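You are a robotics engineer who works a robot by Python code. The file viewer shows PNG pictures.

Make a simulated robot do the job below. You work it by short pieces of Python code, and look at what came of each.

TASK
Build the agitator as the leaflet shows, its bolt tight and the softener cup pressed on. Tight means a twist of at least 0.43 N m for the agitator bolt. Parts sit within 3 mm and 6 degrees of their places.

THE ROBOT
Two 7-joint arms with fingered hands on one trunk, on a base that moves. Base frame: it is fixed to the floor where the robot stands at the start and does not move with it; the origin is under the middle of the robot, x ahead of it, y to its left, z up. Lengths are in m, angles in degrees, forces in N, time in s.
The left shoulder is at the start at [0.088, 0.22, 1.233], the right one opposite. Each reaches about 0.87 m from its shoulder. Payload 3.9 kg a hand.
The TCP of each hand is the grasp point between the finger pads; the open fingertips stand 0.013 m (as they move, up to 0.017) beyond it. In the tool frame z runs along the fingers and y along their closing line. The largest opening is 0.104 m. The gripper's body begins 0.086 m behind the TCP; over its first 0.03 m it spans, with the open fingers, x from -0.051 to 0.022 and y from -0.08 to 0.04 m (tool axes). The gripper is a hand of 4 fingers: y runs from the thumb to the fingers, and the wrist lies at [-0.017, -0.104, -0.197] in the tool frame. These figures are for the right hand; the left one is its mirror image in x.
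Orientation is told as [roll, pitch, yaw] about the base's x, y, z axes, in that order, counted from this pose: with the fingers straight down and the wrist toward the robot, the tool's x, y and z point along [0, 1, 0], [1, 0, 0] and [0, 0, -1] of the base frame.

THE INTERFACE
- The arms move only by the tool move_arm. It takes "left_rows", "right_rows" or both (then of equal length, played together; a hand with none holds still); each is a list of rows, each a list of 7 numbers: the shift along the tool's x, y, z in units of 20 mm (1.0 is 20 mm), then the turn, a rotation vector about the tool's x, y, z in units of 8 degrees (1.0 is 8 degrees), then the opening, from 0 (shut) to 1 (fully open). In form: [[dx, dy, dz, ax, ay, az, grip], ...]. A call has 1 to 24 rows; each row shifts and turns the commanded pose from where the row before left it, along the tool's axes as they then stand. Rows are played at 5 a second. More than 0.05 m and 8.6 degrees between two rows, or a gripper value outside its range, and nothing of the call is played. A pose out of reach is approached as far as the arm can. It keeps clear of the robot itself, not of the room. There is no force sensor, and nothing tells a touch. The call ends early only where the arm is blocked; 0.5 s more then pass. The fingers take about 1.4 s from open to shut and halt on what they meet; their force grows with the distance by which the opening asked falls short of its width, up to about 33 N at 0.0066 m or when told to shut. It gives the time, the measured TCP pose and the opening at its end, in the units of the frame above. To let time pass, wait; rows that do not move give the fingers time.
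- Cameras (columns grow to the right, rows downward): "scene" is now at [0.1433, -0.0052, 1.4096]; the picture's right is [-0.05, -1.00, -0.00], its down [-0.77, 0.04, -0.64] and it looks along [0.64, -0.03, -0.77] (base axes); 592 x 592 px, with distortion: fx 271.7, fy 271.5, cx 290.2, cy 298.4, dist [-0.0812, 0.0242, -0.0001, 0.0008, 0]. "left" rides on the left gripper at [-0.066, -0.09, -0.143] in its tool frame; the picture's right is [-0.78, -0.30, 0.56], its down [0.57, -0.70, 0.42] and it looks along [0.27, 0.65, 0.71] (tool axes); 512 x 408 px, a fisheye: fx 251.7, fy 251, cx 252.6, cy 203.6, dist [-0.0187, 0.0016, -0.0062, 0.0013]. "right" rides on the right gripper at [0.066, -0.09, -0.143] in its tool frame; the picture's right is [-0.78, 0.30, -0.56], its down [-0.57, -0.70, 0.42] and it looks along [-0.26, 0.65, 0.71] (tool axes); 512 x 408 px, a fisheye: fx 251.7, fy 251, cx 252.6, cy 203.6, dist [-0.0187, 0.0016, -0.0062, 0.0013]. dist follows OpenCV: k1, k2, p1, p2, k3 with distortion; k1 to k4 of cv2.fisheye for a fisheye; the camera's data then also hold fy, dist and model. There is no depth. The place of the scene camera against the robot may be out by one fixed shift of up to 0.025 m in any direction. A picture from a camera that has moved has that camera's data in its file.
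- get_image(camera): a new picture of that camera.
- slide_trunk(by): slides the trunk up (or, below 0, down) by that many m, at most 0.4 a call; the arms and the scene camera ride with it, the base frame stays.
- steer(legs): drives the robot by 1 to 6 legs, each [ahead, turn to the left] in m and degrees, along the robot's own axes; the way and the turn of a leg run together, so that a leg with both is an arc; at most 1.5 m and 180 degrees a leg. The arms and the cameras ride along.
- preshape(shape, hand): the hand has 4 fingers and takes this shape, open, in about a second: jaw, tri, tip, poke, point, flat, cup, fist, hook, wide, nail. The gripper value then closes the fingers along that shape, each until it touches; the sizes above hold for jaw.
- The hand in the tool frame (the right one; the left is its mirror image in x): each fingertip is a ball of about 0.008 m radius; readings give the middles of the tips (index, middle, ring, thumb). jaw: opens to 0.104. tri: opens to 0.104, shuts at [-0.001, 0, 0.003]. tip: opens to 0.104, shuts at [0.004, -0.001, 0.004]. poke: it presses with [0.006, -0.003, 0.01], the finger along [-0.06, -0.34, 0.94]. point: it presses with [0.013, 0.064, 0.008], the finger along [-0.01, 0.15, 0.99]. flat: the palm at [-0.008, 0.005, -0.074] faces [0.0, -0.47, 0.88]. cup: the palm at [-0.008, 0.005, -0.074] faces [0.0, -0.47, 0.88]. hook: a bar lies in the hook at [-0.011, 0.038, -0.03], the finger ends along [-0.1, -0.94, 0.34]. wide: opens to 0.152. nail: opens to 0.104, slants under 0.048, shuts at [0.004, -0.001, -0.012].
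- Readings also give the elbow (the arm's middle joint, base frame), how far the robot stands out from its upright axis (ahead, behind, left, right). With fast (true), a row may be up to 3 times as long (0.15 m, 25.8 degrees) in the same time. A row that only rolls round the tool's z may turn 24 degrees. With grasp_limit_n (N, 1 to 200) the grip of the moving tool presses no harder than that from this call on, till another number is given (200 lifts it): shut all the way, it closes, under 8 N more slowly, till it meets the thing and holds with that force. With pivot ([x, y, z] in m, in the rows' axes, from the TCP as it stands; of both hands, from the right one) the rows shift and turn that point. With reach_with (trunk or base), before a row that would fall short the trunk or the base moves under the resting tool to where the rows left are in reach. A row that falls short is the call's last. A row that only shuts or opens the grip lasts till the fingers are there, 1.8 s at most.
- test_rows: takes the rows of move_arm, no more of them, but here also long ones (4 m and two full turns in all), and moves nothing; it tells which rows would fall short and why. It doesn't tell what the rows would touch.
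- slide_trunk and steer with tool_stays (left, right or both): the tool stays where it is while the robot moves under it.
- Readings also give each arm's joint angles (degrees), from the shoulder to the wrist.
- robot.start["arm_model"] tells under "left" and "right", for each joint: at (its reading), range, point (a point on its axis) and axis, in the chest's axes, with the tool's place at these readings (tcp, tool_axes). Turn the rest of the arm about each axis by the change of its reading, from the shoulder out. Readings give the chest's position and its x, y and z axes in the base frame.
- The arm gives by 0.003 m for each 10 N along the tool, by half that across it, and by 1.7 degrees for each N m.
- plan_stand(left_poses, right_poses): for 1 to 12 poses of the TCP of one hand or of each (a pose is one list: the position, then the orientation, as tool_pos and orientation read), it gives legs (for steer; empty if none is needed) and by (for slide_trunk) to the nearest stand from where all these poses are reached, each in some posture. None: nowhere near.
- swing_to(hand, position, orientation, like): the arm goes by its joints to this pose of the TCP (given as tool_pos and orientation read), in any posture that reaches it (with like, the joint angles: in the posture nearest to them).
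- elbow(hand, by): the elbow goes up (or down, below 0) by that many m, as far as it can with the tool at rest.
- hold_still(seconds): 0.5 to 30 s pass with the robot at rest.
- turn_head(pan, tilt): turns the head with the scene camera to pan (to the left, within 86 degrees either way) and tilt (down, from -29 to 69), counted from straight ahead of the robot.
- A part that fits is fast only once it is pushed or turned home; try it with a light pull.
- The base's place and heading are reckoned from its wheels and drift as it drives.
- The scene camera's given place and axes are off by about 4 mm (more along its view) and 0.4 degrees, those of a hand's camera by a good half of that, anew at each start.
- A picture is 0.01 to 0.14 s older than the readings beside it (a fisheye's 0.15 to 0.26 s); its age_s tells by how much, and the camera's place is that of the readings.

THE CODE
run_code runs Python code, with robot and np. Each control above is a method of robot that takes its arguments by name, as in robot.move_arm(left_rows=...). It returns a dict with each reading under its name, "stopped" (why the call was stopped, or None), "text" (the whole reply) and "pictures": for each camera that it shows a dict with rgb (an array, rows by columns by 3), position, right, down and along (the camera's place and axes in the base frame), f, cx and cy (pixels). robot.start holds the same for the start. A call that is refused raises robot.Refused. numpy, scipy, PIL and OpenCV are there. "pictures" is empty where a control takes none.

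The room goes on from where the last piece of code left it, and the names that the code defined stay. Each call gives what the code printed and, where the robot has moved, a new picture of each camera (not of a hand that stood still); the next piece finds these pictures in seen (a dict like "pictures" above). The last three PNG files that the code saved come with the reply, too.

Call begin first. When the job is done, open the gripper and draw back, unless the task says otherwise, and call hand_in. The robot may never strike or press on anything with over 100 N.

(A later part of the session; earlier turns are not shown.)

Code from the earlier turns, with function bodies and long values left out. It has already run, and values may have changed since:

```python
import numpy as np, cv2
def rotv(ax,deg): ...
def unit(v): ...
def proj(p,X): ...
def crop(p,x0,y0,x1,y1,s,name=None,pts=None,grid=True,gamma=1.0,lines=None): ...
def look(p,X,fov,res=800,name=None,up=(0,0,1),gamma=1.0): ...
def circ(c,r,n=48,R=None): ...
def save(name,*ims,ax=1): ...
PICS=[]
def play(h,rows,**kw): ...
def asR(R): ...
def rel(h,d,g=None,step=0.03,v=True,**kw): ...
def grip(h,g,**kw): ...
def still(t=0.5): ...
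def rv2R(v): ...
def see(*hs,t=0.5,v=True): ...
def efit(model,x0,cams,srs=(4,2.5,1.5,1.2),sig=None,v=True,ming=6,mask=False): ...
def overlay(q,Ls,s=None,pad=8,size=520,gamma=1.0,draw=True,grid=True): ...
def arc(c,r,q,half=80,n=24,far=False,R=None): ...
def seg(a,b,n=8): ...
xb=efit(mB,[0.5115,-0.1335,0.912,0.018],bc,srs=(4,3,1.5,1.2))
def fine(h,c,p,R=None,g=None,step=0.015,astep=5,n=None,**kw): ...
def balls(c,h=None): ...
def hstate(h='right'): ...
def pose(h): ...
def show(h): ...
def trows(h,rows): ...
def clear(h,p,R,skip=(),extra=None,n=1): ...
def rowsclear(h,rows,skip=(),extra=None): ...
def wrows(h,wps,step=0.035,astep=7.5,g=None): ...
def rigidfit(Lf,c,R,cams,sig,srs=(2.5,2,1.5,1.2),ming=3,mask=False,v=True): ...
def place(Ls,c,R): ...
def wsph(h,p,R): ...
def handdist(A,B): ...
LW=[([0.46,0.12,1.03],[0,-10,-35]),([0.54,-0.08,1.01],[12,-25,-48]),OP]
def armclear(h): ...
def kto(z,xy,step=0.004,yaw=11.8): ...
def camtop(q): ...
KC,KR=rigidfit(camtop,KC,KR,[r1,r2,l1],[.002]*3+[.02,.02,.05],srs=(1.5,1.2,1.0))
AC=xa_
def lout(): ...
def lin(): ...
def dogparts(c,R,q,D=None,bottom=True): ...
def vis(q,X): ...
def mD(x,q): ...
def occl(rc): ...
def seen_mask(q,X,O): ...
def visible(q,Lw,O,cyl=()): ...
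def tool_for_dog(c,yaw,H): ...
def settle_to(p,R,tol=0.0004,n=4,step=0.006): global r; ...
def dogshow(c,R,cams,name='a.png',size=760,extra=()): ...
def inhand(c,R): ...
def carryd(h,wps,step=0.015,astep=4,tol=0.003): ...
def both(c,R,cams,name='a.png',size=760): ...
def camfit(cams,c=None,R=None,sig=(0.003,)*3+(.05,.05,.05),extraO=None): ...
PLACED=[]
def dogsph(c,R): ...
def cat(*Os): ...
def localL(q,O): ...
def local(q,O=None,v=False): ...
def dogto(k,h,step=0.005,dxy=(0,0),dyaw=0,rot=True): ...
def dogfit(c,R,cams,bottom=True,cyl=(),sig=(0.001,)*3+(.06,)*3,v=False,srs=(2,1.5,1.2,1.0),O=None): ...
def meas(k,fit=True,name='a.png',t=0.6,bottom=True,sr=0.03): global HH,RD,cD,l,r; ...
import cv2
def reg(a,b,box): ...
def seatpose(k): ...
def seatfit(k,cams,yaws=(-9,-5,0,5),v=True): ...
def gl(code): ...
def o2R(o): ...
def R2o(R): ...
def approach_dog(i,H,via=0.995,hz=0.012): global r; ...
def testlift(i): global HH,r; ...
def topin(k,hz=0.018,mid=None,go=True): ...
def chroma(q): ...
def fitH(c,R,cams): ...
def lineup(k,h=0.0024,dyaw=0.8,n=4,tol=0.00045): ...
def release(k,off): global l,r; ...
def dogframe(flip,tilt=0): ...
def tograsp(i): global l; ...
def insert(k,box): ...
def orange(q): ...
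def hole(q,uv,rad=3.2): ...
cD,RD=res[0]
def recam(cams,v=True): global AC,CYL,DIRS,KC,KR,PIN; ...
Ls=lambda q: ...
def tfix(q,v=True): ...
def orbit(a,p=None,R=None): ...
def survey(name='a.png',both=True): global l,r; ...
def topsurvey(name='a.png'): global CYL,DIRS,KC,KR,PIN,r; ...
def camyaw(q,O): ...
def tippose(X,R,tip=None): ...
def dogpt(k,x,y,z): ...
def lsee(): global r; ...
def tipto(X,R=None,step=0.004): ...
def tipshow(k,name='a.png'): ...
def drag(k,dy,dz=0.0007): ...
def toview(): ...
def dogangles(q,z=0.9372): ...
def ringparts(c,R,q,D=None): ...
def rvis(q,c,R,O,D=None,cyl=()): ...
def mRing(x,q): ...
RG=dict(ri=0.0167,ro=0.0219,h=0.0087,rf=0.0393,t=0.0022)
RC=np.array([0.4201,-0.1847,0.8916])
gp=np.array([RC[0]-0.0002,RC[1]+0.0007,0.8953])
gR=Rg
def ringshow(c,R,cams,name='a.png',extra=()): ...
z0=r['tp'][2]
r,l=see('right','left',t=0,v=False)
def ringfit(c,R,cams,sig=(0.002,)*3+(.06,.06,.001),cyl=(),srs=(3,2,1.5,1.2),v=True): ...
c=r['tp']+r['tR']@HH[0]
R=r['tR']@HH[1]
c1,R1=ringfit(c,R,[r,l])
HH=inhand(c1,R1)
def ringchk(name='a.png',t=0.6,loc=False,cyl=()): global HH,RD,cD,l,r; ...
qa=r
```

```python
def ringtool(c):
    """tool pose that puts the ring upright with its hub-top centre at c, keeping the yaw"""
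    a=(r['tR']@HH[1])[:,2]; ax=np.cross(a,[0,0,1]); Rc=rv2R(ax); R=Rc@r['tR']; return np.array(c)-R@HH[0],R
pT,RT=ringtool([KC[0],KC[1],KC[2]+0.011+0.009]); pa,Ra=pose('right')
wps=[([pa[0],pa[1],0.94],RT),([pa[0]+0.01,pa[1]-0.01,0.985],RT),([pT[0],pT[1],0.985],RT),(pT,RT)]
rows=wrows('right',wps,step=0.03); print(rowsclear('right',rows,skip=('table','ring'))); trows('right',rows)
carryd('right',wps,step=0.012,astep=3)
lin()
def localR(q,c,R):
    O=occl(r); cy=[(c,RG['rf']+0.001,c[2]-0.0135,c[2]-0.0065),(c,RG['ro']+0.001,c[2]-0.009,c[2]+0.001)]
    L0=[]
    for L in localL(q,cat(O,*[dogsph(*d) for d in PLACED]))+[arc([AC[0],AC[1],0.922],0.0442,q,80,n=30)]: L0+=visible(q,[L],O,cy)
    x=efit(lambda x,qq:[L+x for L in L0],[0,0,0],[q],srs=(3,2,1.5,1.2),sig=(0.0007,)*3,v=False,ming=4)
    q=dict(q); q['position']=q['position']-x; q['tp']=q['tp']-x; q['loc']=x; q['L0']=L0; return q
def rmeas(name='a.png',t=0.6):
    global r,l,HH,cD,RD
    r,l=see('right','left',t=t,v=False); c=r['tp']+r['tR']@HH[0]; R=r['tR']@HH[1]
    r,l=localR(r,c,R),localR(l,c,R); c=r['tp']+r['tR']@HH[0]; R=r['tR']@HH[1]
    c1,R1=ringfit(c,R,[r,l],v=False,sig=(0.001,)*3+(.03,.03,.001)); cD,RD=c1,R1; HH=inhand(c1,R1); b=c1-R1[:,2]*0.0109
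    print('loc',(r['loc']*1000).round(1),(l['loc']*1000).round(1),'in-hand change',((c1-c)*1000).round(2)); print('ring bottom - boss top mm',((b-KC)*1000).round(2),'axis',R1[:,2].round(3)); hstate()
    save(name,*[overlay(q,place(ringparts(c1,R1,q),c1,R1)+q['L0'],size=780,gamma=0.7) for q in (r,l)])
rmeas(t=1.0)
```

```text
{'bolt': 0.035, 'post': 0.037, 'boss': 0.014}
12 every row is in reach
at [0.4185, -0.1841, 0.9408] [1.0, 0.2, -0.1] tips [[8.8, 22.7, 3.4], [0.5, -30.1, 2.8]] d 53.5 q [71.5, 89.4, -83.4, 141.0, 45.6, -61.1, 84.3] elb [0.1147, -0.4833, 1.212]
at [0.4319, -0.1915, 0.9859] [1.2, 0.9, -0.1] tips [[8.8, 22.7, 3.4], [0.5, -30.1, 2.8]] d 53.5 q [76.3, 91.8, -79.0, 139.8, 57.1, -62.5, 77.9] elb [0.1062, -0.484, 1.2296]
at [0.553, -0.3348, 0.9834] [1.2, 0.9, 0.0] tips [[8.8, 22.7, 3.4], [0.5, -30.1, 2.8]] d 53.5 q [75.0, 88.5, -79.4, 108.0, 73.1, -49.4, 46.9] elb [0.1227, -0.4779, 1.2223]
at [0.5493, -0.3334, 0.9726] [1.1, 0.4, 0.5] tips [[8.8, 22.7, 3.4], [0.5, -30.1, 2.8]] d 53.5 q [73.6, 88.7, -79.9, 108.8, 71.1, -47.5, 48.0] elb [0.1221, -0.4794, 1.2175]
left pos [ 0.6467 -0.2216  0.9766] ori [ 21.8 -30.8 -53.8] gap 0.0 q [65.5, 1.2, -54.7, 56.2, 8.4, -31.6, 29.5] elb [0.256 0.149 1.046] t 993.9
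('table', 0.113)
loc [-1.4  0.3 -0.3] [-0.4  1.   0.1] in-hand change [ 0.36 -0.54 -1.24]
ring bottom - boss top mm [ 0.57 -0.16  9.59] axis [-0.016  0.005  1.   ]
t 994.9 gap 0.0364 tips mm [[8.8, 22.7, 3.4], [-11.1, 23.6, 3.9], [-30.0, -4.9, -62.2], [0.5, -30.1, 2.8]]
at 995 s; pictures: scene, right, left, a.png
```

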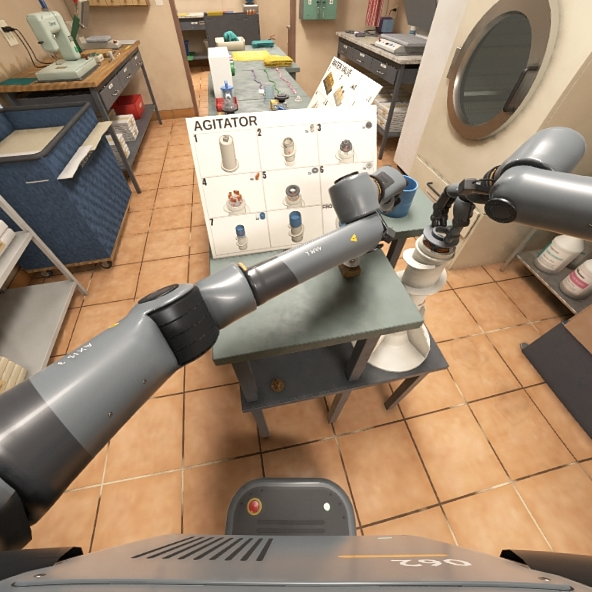

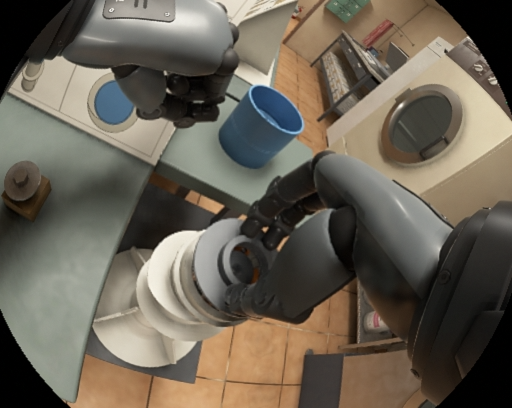

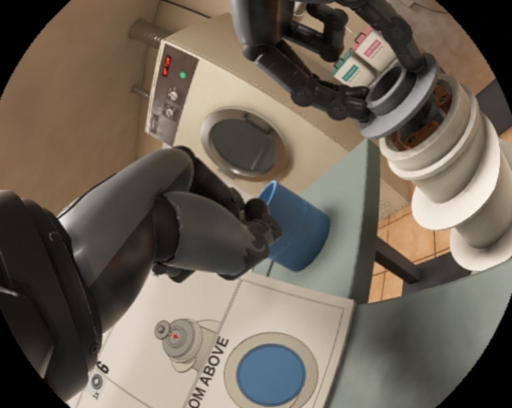

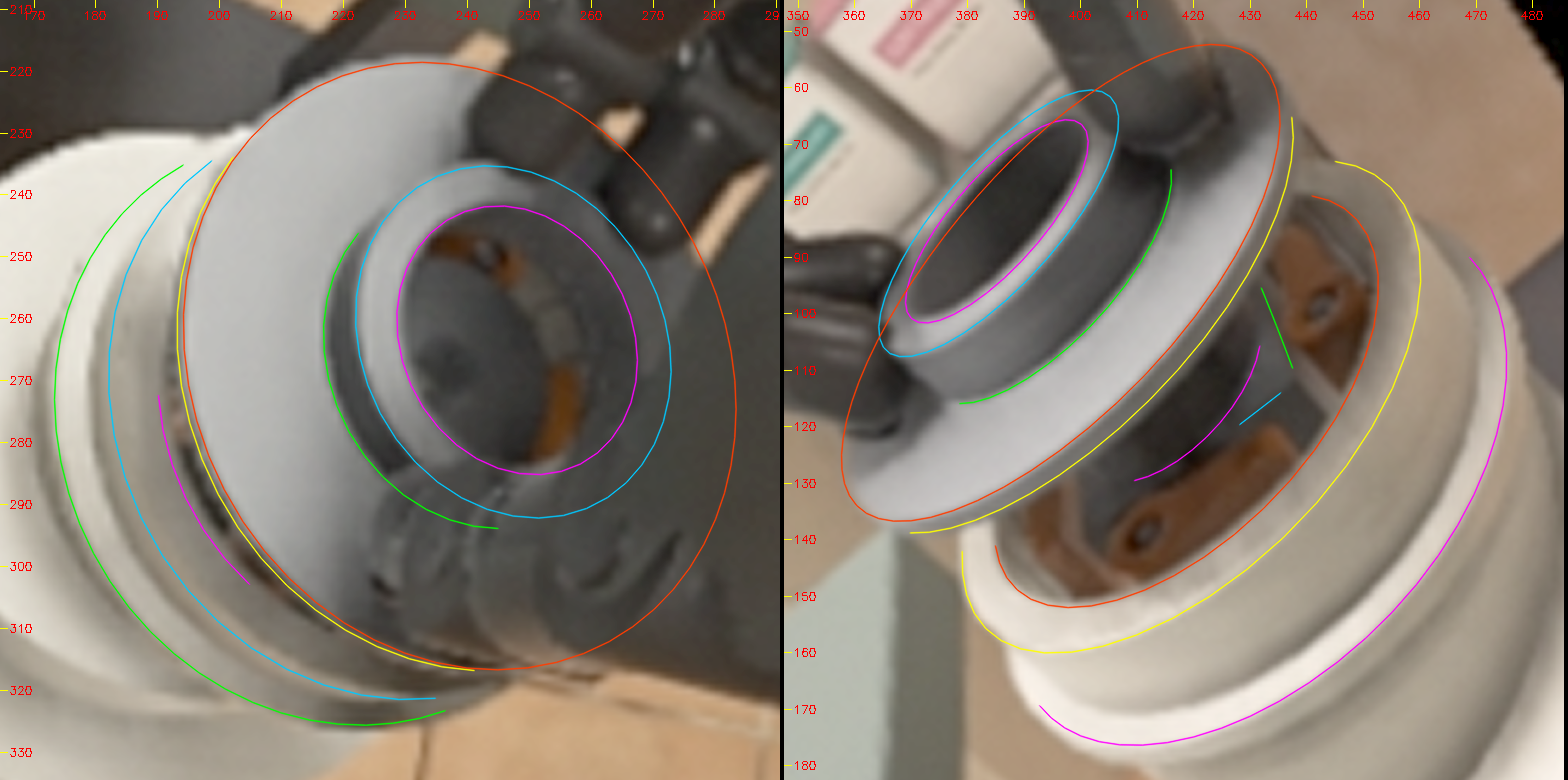

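```python
def localR(q,c,R):
    O=occl(r); cy=[(c,RG['rf']+0.001,c[2]-0.0135,c[2]-0.0065),(c,RG['ro']+0.001,c[2]-0.009,c[2]+0.001)]
    L0=[]; m=np.array([-0.00025,-0.00015,0]) if q['cam']=='right' else np.array([-0.0002,0.0001,0.0003])
    for L in localL(q,cat(O,*[dogsph(*d) for d in PLACED])): L0+=visible(q,[L],O,cy)
    x=m
    if L0:
        try: x=m+efit(lambda x,qq:[L+x+m for L in L0],[0,0,0],[q],srs=(2,1.5,1.2),sig=(0.0003,)*3,v=False,ming=4)
        except Exception as e: print('no local fit',e)
    q=dict(q); q['position']=q['position']-x; q['tp']=q['tp']-x; q['loc']=x; q['L0']=L0; return q
rmeas(t=0)
save('b.png',overlay(r,[circ(KC,0.0157,40),circ(KC,0.0046,20)],size=700,gamma=0.45))
```

```text
loc [-0.3 -0.1 -0. ] [-0.   0.3  0.2] in-hand change [0.35 0.14 0.04]
ring bottom - boss top mm [-0.24  0.38  9.33] axis [-0.01   0.003  1.   ]
t 994.9 gap 0.0364 tips mm [[8.8, 22.7, 3.4], [-11.1, 23.6, 3.9], [-30.0, -4.9, -62.2], [0.5, -30.1, 2.8]]
at 995 s; pictures: a.png, b.png
```

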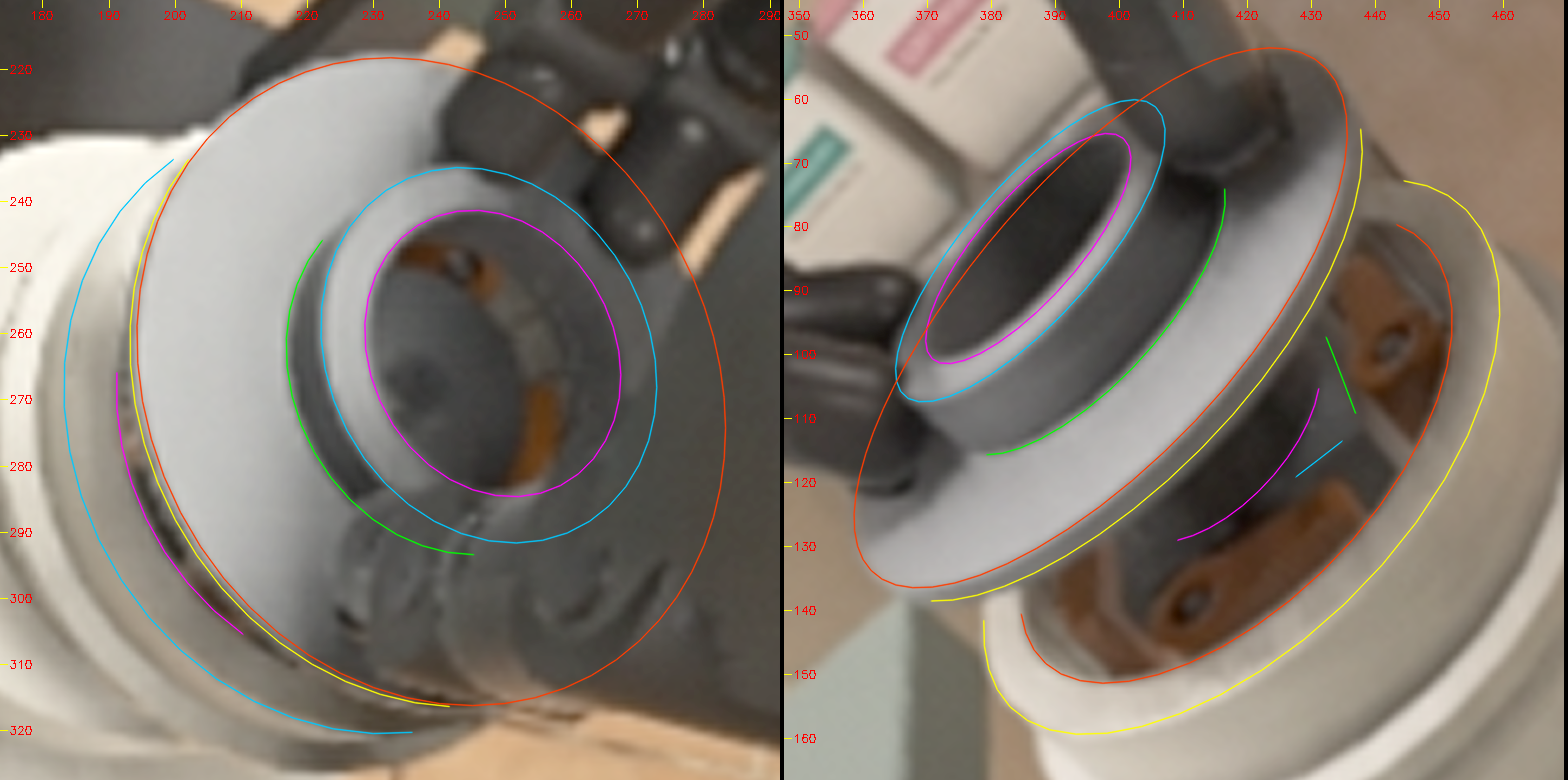

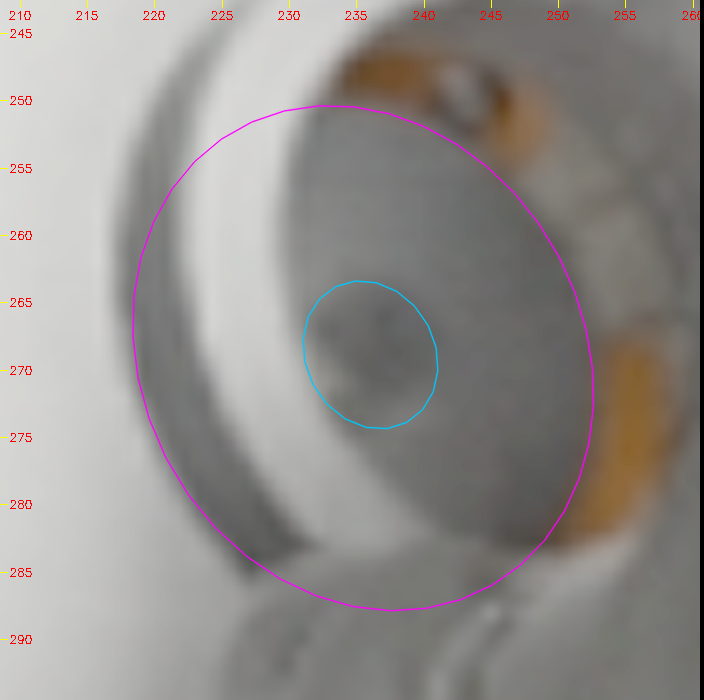

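```python
def ringto(h,step=0.003):
    p,R=ringtool([KC[0],KC[1],KC[2]+0.0109+h]); fine('right',r,p,R,step=step,astep=2)
for i in range(3):
    ringto(0.002); rmeas(); b=cD-RD[:,2]*0.0109-KC
    if np.hypot(b[0],b[1])<0.0004: break
save('b.png',overlay(r,[circ(KC,0.0157,40),circ(KC,0.0046,20)],size=700,gamma=0.45))
```

```text
loc [-0.2 -0.6  0.1] [0.  0.1 0.4] in-hand change [-0.1   0.52  0.23]
ring bottom - boss top mm [-0.56  1.5   2.49] axis [0.    0.006 1.   ]
t 996.6 gap 0.0363 tips mm [[8.8, 22.7, 3.4], [-11.1, 23.6, 3.9], [-30.0, -4.9, -62.2], [1.0, -29.9, 3.2]]
loc [-0.3 -0.3  0. ] [0.1 0.2 0.2] in-hand change [-0.08 -0.21 -0.05]
ring bottom - boss top mm [-0.18 -1.02  1.6 ] axis [0.004 0.008 1.   ]
t 997.9 gap 0.0367 tips mm [[8.8, 22.7, 3.4], [-11.1, 23.6, 3.9], [-30.0, -4.9, -62.2], [1.5, -29.5, 2.4]]
loc [-0.  -0.2  0.1] [0.2 0.3 0.2] in-hand change [-0.55 -0.29  0.43]
ring bottom - boss top mm [-0.34  0.09  2.3 ] axis [-0.    -0.006  1.   ]
t 998.9 gap 0.0355 tips mm [[8.8, 22.7, 3.4], [-11.2, 23.0, 3.0], [-30.0, -4.9, -62.2], [0.3, -30.8, 2.6]]
at 999 s; pictures: scene, right, a.png, b.png
```

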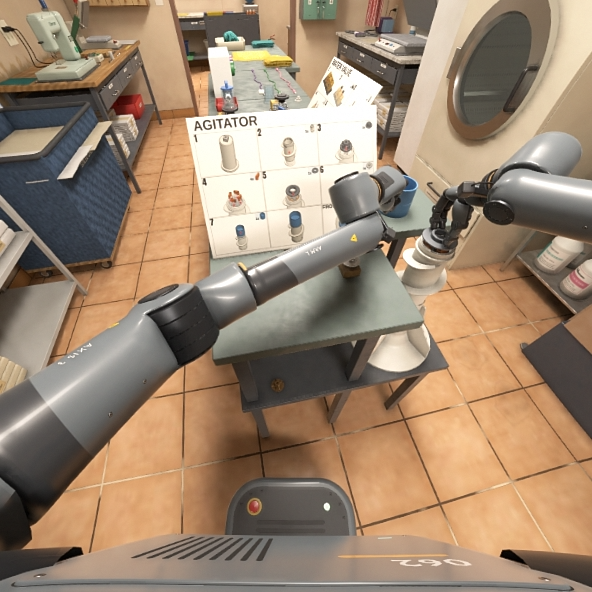

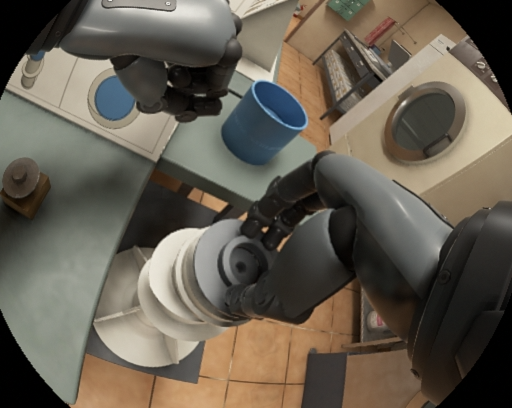

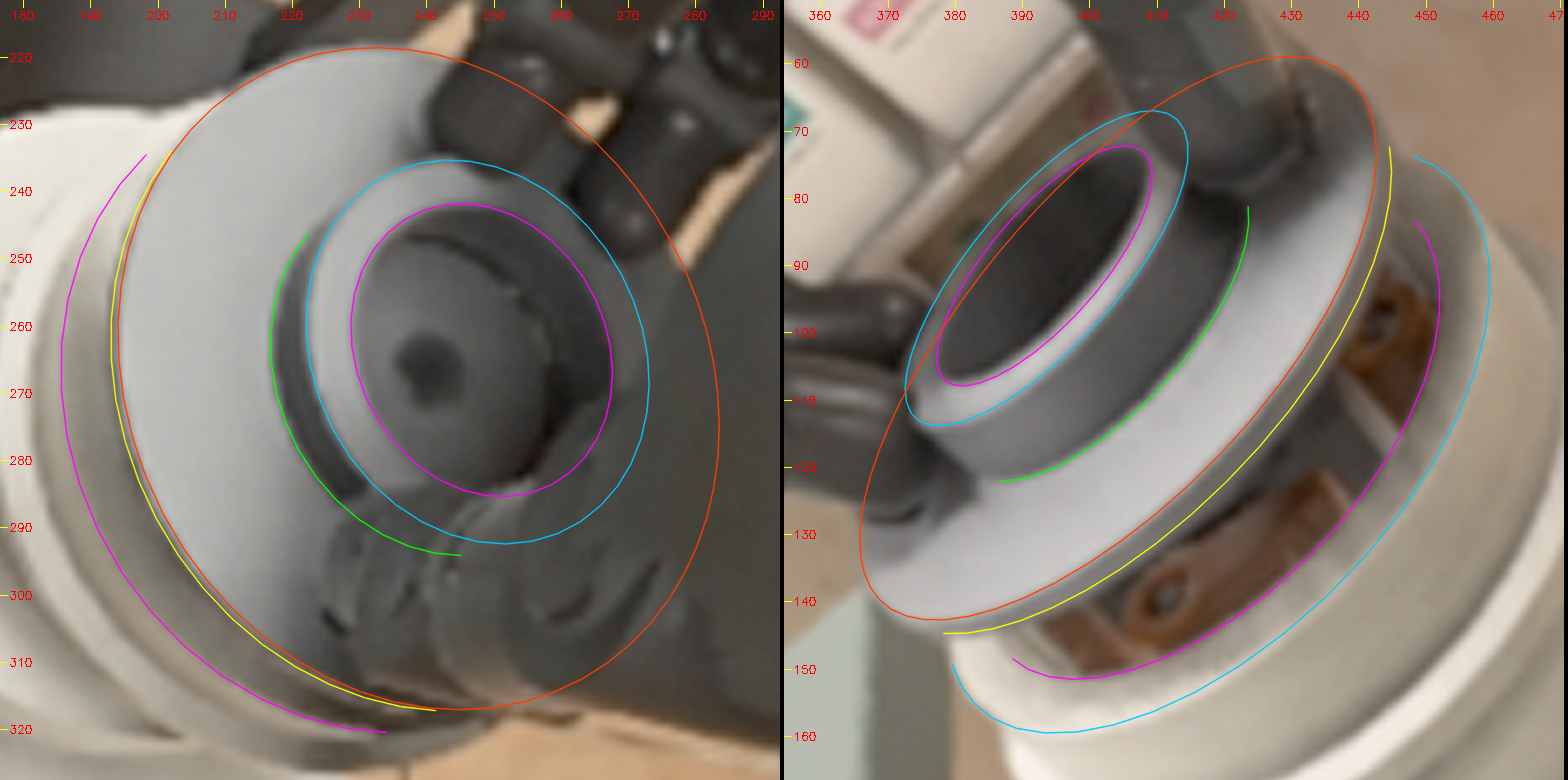

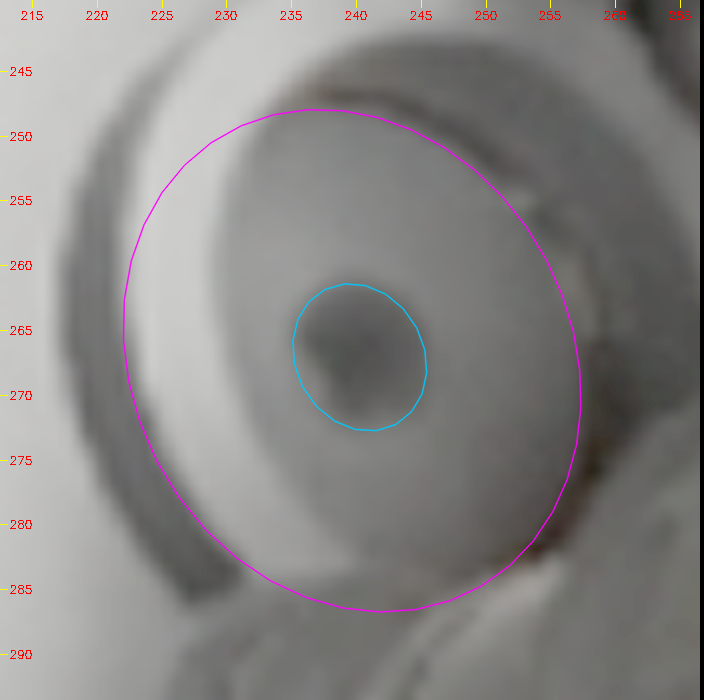

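```python
ringto(-0.0018,step=0.0012); rmeas('b.png'); b=cD-RD[:,2]*0.0109-KC
if b[2]<-0.0008 and np.hypot(*RD[:2,2])<0.03:
    ringto(-0.006,step=0.0015); rmeas(); b=cD-RD[:,2]*0.0109-KC
    if b[2]<-0.004: ringto(-0.0102,step=0.0015); rmeas()
```

```text
loc [-0.  -0.5  0.1] [0.1 0.2 0.4] in-hand change [ 0.27  0.53 -0.72]
ring bottom - boss top mm [-0.44  0.17 -1.37] axis [-0.016  0.006  1.   ]
t 1000.5 gap 0.036 tips mm [[8.8, 22.7, 3.4], [-11.2, 23.0, 3.0], [-30.0, -4.9, -62.2], [0.7, -31.8, 3.1]]
loc [ 0.  -0.4  0.1] [-0.1 -0.   0.5] in-hand change [-0.05  0.02 -0.42]
ring bottom - boss top mm [ 1.41  0.13 -7.41] axis [-0.016  0.03   0.999]
t 1002.4 gap 0.0338 tips mm [[9.1, 22.9, 5.3], [-11.2, 23.0, 3.0], [-30.0, -4.9, -62.2], [1.4, -29.9, 3.2]]
loc [ 0.1 -0.   0.1] [-0.   0.   0.5] in-hand change [ 0.15 -0.41  0.41]
ring bottom - boss top mm [ 0.46 -0.42 -9.82] axis [-0.006 -0.01   1.   ]
t 1003.8 gap 0.035 tips mm [[8.9, 22.9, 4.3], [-11.2, 23.0, 3.0], [-30.0, -4.9, -62.2], [-0.1, -30.8, 2.2]]
at 1004 s; pictures: scene, right, b.png, a.png
```

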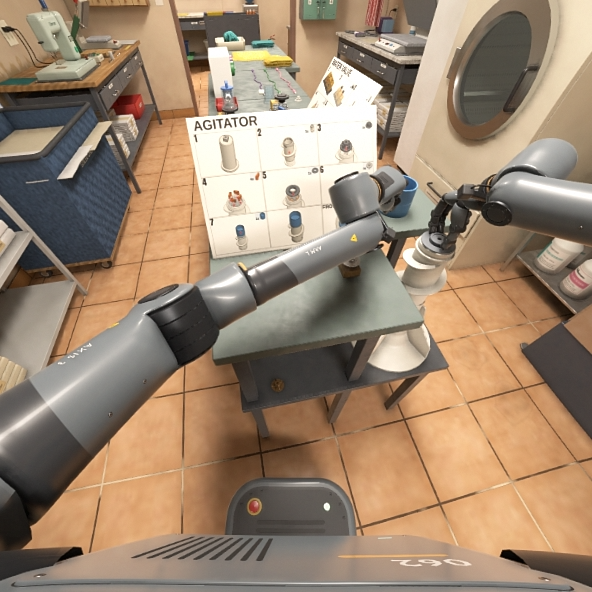

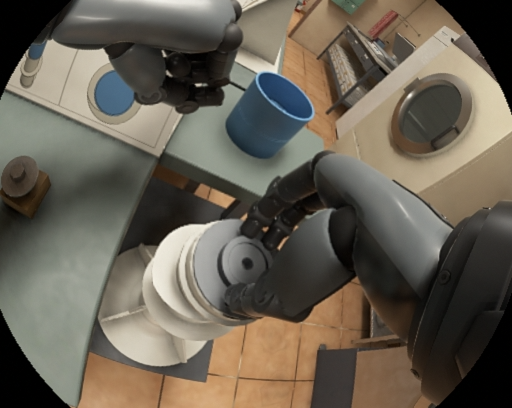

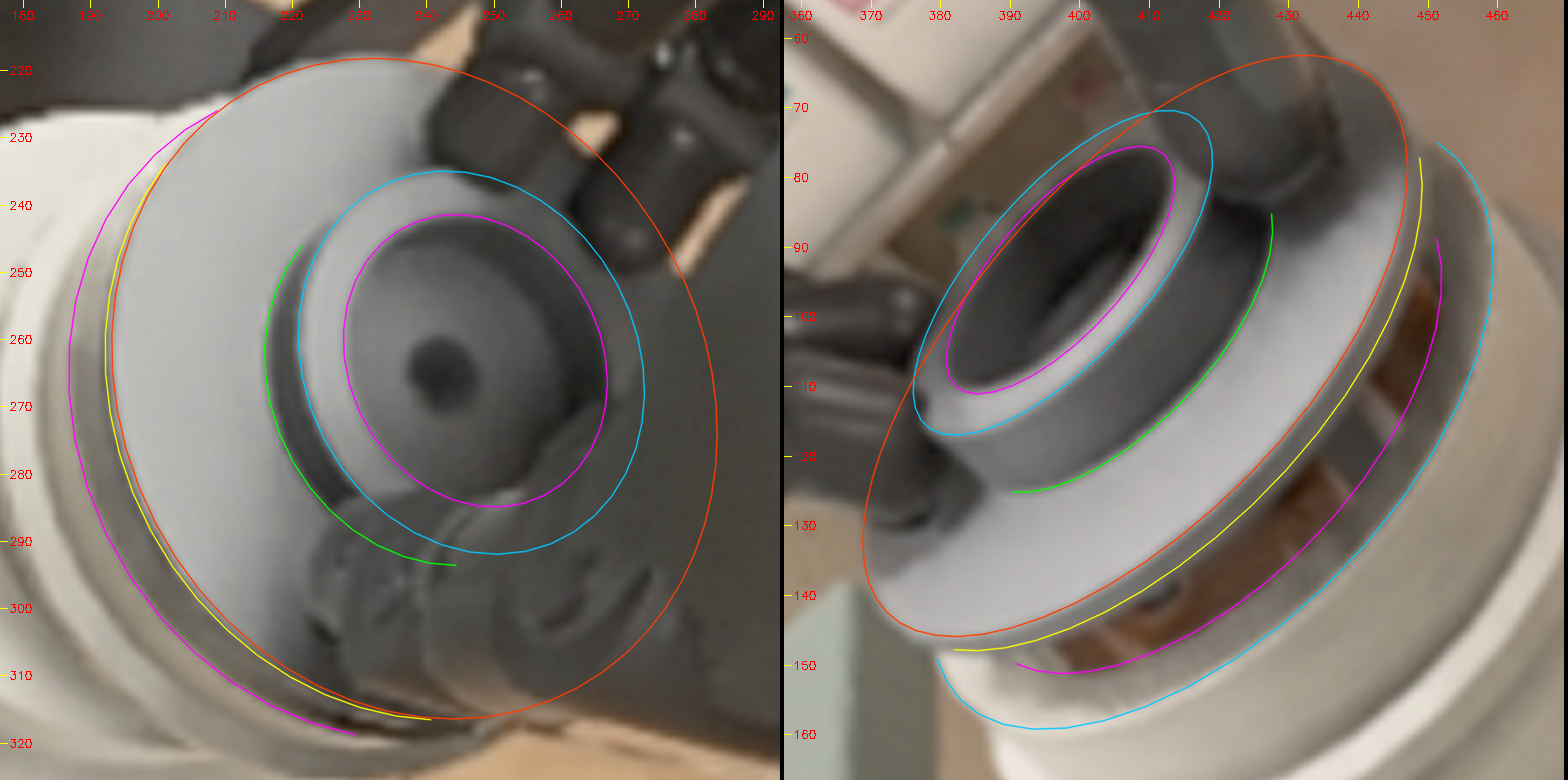

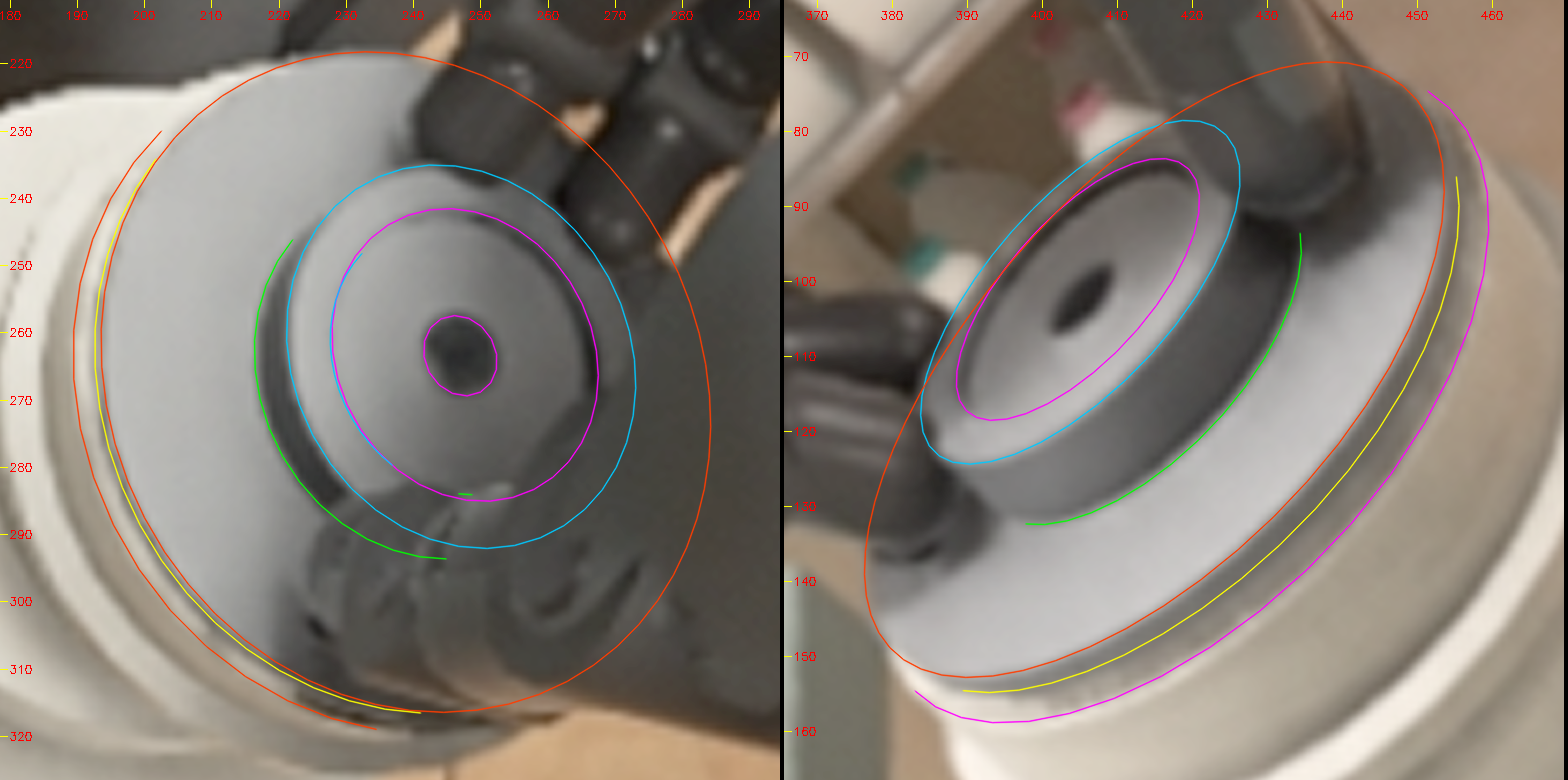

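```python
grip('right',0.5); still(0.6); rel('right',[0,0,0.012],step=0.004,v=False); rel('right',[0.035,-0.055,0.022],step=0.02)
r,l=see('right','left',v=False)
c=np.array([KC[0],KC[1],KC[2]]); r,l=localR(r,c,np.eye(3)),localR(l,c,np.eye(3))
c1,R1=ringfit(c,np.eye(3),[r,l],sig=(0.001,)*3+(.03,.03,.001),srs=(2,1.5,1.2,1.0)); print('ring top centre - boss top',((c1-KC)*1000).round(2),R1[:,2]); RINGP=(c1,R1)
save('a.png',*[overlay(q,place(ringparts(c1,R1,q),c1,R1)+[circ(KC,0.0046,20)],size=780,gamma=0.8,draw=True) for q in (r,l)])
save('b.png',*[overlay(q,place(ringparts(c1,R1,q),c1,R1),size=780,gamma=0.8,draw=False) for q in (r,l)])
```

```text
right gap 0.0527 tips [[0.011, 0.0338, 0.0035], [-0.011, 0.0345, 0.0037], [-0.0301, -0.0066, -0.0544], [-0.0005, -0.035, 0.0023]]
right pos [ 0.5871 -0.3926  0.9882] ori [3.6 2.4 0. ] gap 0.0529 q [76.0, 84.2, -78.7, 91.6, 87.0, -49.0, 29.9] elb [ 0.142 -0.47   1.22 ] t 1008.3
fit [ 0.549  -0.3367  0.9494 -0.008  -0.0077 -0.    ] sd*1000 [0.06 0.08 0.06 1.92 2.2  1.  ] n 241 / 292 med 0.22
ring top centre - boss top [ 0.21 -0.53  1.1 ] [-0.0077  0.008   0.9999]
at 1009 s; pictures: scene, right, a.png, b.png
```

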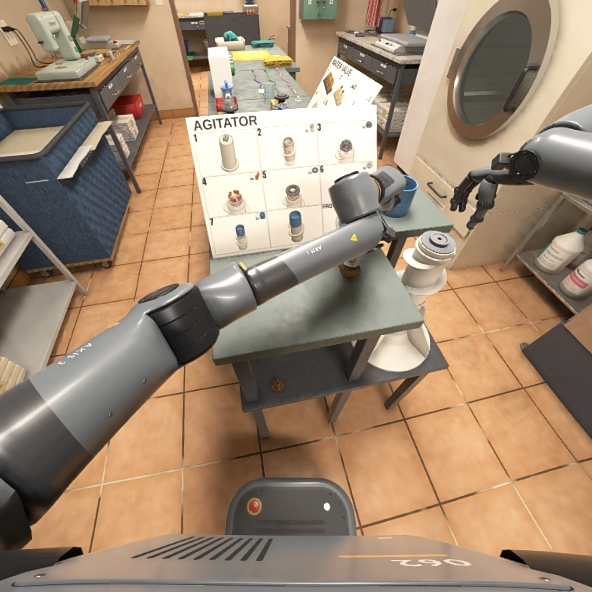

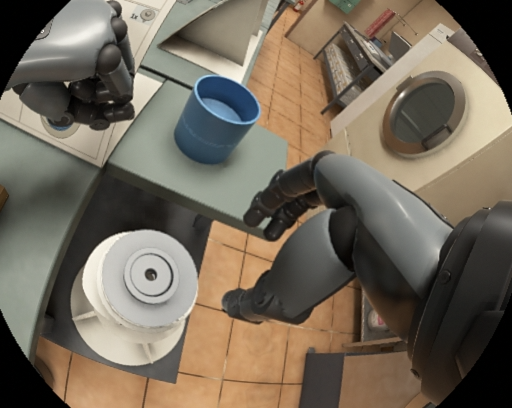

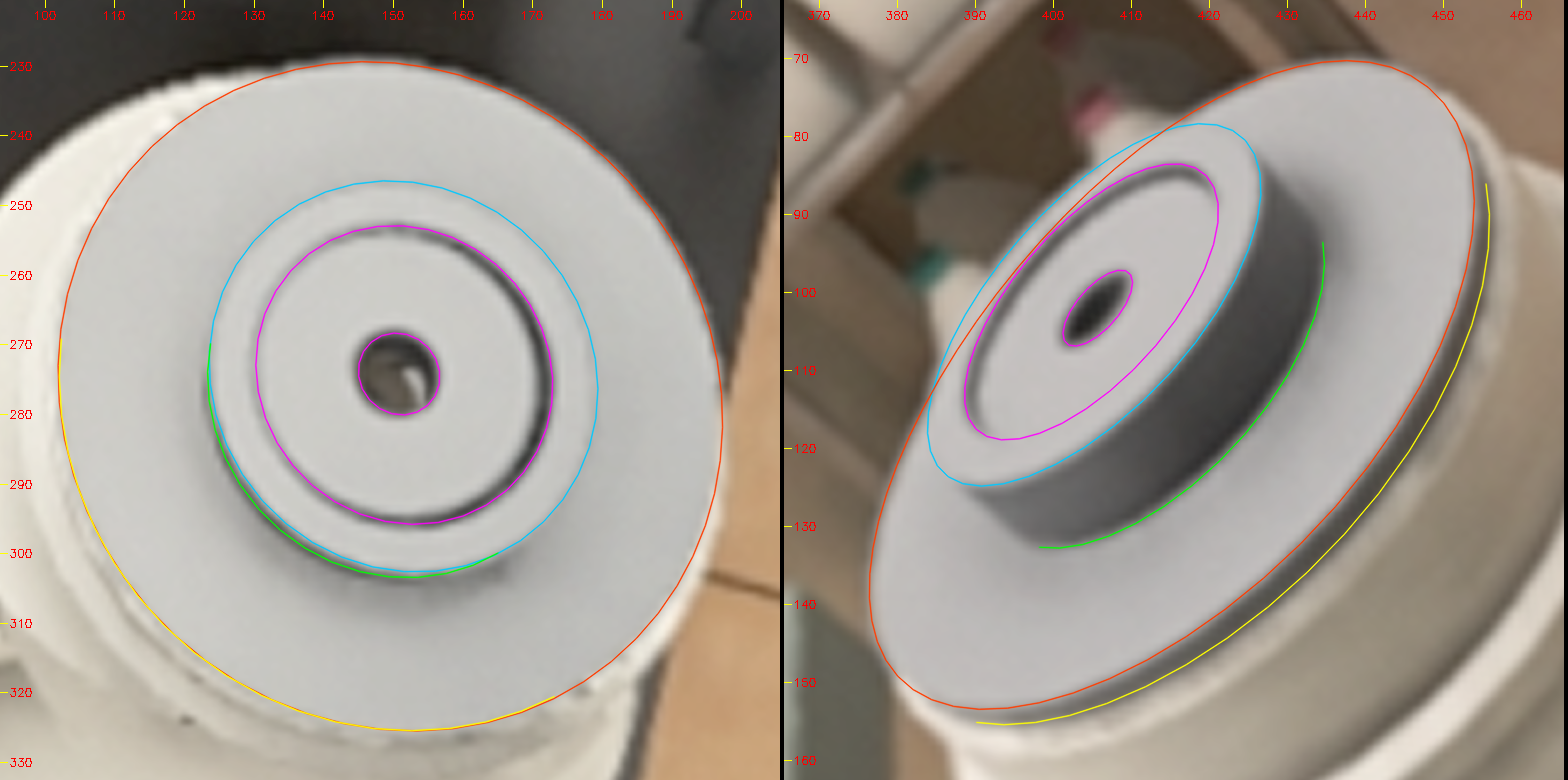

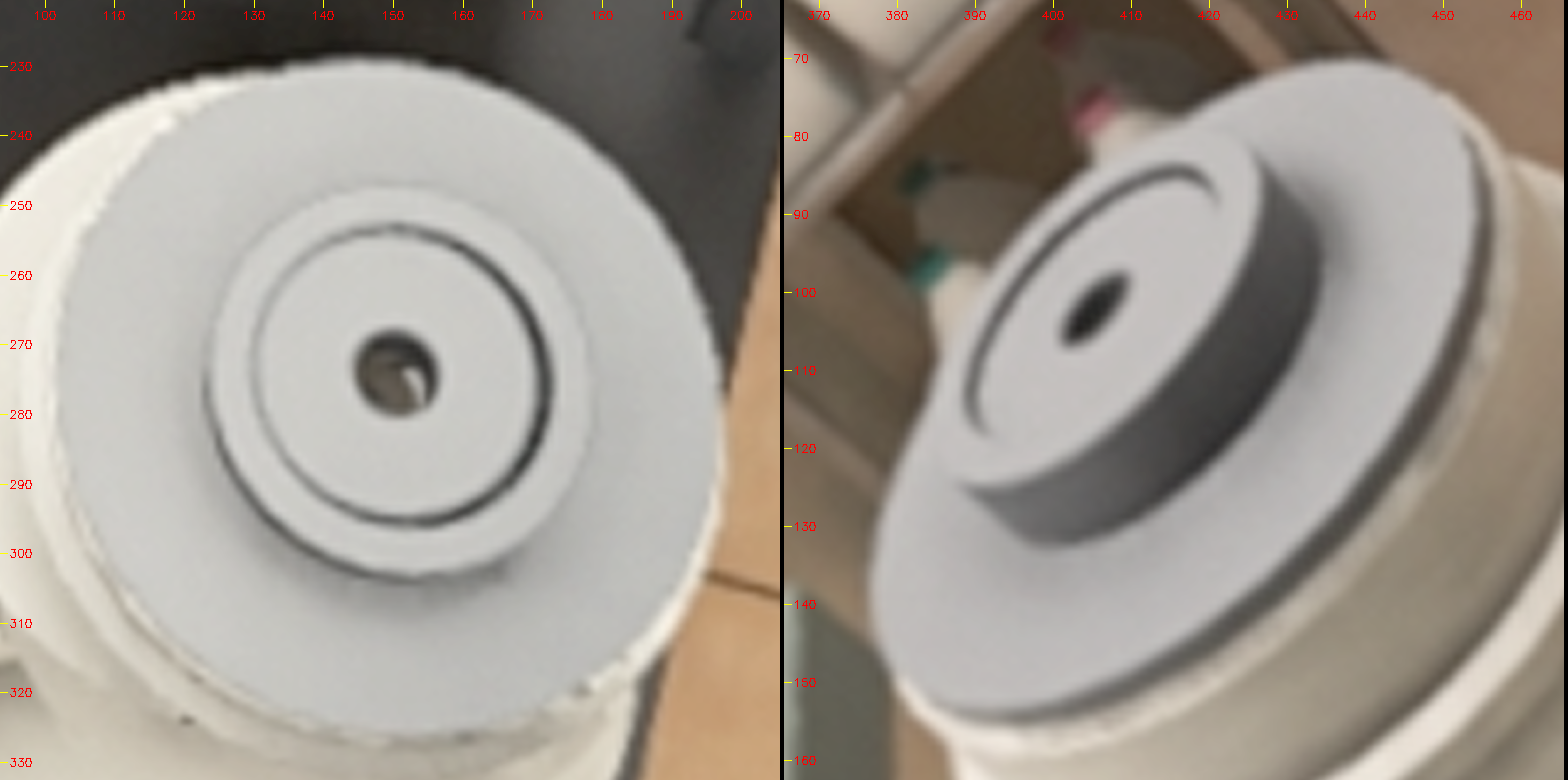

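```python
RG['t']=0.003
LB=(np.array([0.555,0.005,0.955]),o2R([15,-22,-50]))
play('left',wrows('left',[LW[1]])); rows=wrows('left',[([0.545,0.0,1.0],o2R([15,-22,-50])),LB]); print(rowsclear('left',rows)); play('left',rows); show('left'); print(armclear('left'))
BC=np.array(xb[:3]); Rg=o2R([0,0,0])
wps=[([0.56,-0.33,1.0],Rg),([BC[0]+0.005,BC[1]-0.06,0.99],Rg),([BC[0]+0.005,BC[1]-0.05,0.955],Rg)]
rows=wrows('right',wps); print(rowsclear('right',rows),handdist(wsph('left',*LB),wsph('right',BC+[0,0,0.06],Rg)),handdist(wsph('left',*LB),wsph('right',BC,Rg)),clear('right',BC,Rg,skip=('bolt',))); play('right',rows); show('right')
r,l=see('right','left',t=0.8)
save('a.png',look(r,BC-[0,0,0.012],20,res=780,gamma=0.7),look(l,BC-[0,0,0.012],20,res=780,gamma=0.7))
```

```text
{'bolt': 0.101, 'leaflet': 0.052}
left pos [0.5559 0.0035 0.9546] ori [ 14.5 -22.  -49.9] gap 0.0 q [42.3, 40.6, -47.1, 109.6, 29.3, -48.4, 19.4] elb [0.198 0.367 1.011] t 1011.8
('table', 0.142)
{'boss': 0.036, 'post': 0.048, 'bolt': 0.033} 0.085513249804099 0.05863857223341931 ('table', 0.018)
right pos [ 0.517  -0.1838  0.9541] ori [-0.1  0.3  0.3] gap 0.0529 q [75.8, 76.6, -82.1, 120.8, 53.5, -60.0, 74.1] elb [ 0.172 -0.453  1.202] t 1014.1
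[right #418] n=57 res=0.06 corr mm [-0.3  1.2  0.5] yaw 0.02 sd [0.08 0.08 0.1 ] tool [ 0.516  -0.1829  0.9545] [-0.04  0.2   0.37]
[left #419] n=46 res=0.15 corr mm [-0.2  0.   1. ] yaw 0.04 sd [0.09 0.09 0.07] tool [0.5558 0.0035 0.9554] [ 14.48 -22.04 -49.79]
at 1015 s; pictures: scene, right, left, a.png
```

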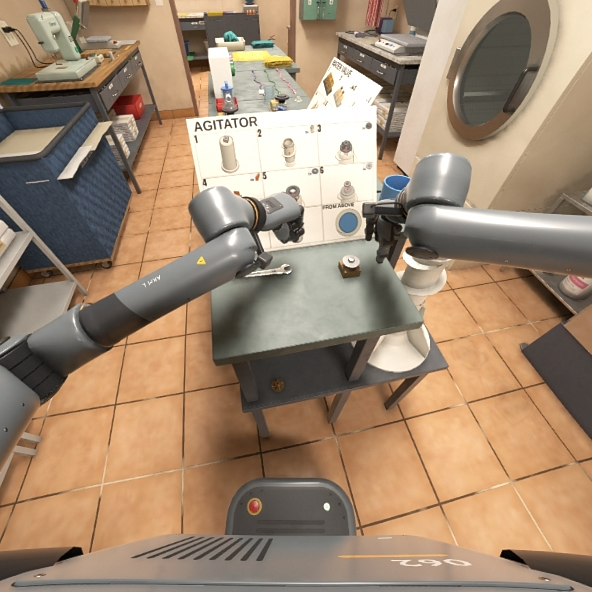

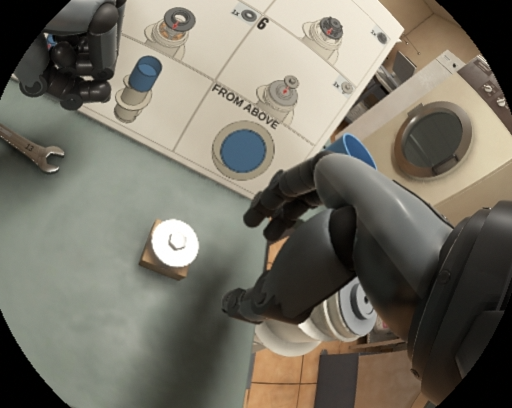

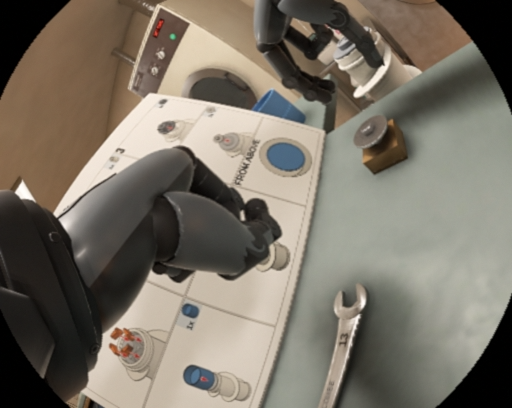

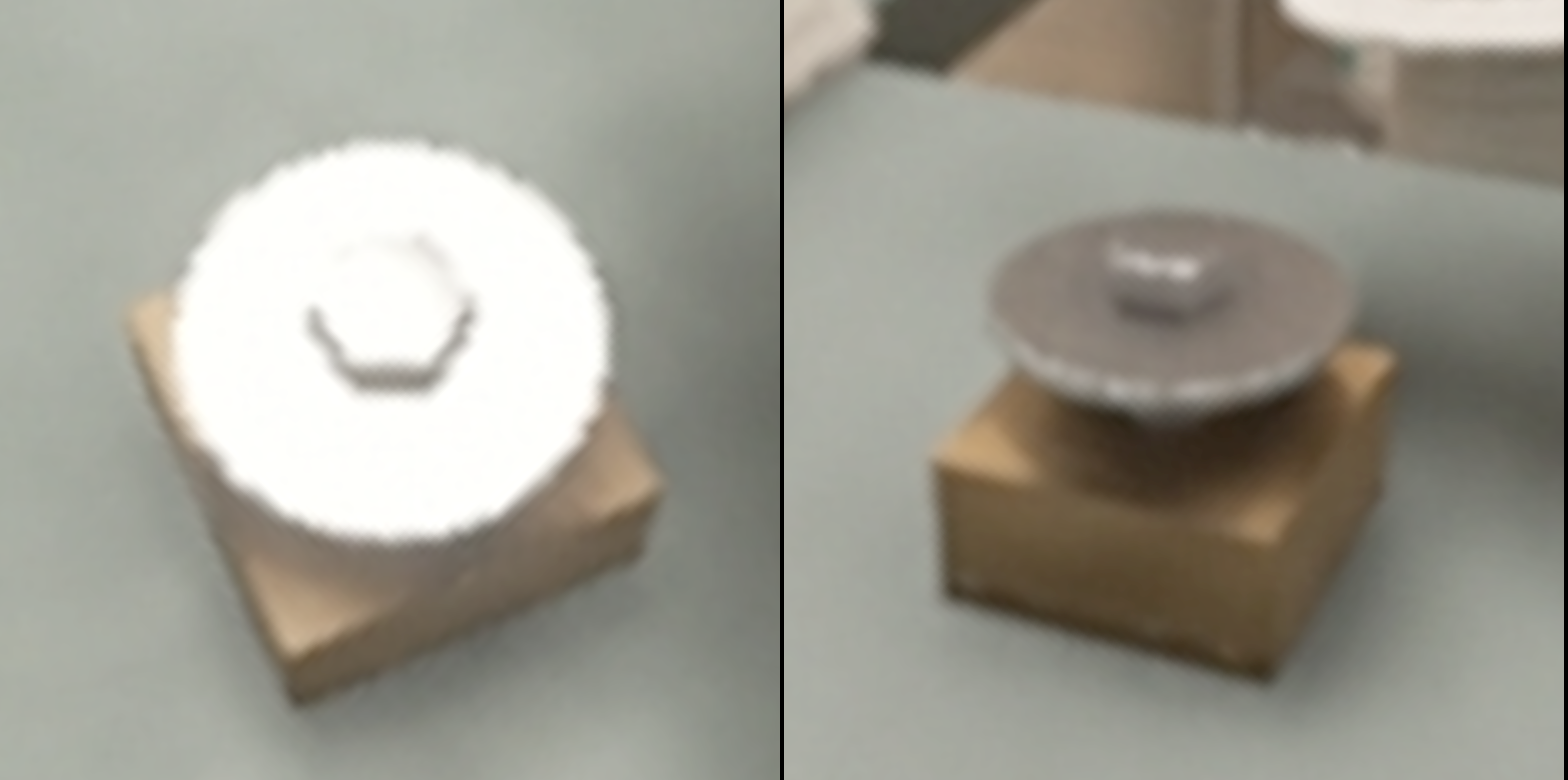

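```python
BD=dict(rw=0.020,tw=0.002,af=0.013,hh=0.0053,L=0.030,rs=0.004)
def hexpts(a0,z,rad=None):
    rad=BD['af']/np.sqrt(3) if rad is None else rad; t=np.radians(a0+60*np.arange(7)); return np.stack([rad*np.cos(t),rad*np.sin(t),np.full(7,z)],1)
def boltparts(c,R,q,shank=None,hexa=True):
    """origin: centre of the washer's top; x through a corner of the hex"""
    d=R.T@(q['position']-c); Q_={'position':d}; out=[circ([0,0,0],BD['rw'],44),arc([0,0,-BD['tw']],BD['rw'],Q_,65,n=16)]
    if hexa:
        V=hexpts(0,BD['hh']); V0=hexpts(0,0)
        for i in range(6):
            out.append(seg(V[i]*0.85+V[i+1]*0.15,V[i]*0.15+V[i+1]*0.85,4)); n=unit((V0[i]+V0[i+1])/2)
            if n@unit(d*[1,1,0])>0.3: out.append(seg(V0[i]*0.85+V0[i+1]*0.15,V0[i]*0.15+V0[i+1]*0.85,4))
    if shank:
        u=unit(d*[1,1,0]); n=np.array([-u[1],u[0],0])
        for sg in(1,-1): out.append(seg(n*sg*BD['rs']+[0,0,-shank[0]],n*sg*BD['rs']+[0,0,-shank[1]],10))
    return out
c,R=rigidfit(lambda q:boltparts(BC,np.eye(3),q,hexa=False)[:1],BC,np.eye(3),[r,l],(0.001,)*3+(.04,.04,.001)); print(c,R[:,2]); BC=c; BRot=R
def hexang(q,c,R=np.eye(3),v=False):
    g=cv2.GaussianBlur(q['rgb'].astype(np.float32).mean(2),(0,0),0.5); gx=cv2.Sobel(g,cv2.CV_32F,1,0); gy=cv2.Sobel(g,cv2.CV_32F,0,1); sc=[]
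    for a in range(60):
        Ra=R@rotv([0,0,1],a); s=0
        for L in place(boltparts(c,Ra,q)[2:],c,Ra):
            uv=np.array(proj(q,L),np.float32)[:,:2]; t=unit(uv[-1]-uv[0]); s+=np.abs(-t[1]*cv2.remap(gx,uv[:,:1].copy(),uv[:,1:].copy(),1)+t[0]*cv2.remap(gy,uv[:,:1].copy(),uv[:,1:].copy(),1)).mean()
        sc.append(s/len(boltparts(c,Ra,q)[2:]))
    sc=np.array(sc); z=(sc*np.exp(1j*np.radians(6*np.arange(60)))).sum(); return (np.degrees(np.angle(z))/6)%60,abs(z)/sc.sum()
print(hexang(r,BC),hexang(l,BC)); a=hexang(r,BC)[0]; Ra=BRot@rotv([0,0,1],a)
save('a.png',*[overlay(q,place(boltparts(BC,Ra,q),BC,Ra),size=700,gamma=1.0) for q in (r,l)])
q=PICS[276]; save('b.png',crop(q,165,15,255,125,8,grid=False),crop(r,250,65,365,125,7,grid=False))
```

```text
fit [ 0.5122 -0.1347  0.9135 -0.0317 -0.0237 -0.    ] sd*1000 [0.11 0.1  0.14 7.48 7.53 1.  ] n 87 / 88 med 0.17
[ 0.5122 -0.1347  0.9135] [-0.0237  0.0317  0.9992]
(np.float64(13.952673434482334), np.float64(0.025353911448554804)) (np.float64(4.7465257006525805), np.float64(0.00767828969240134))
at 1015 s; pictures: a.png, b.png
```

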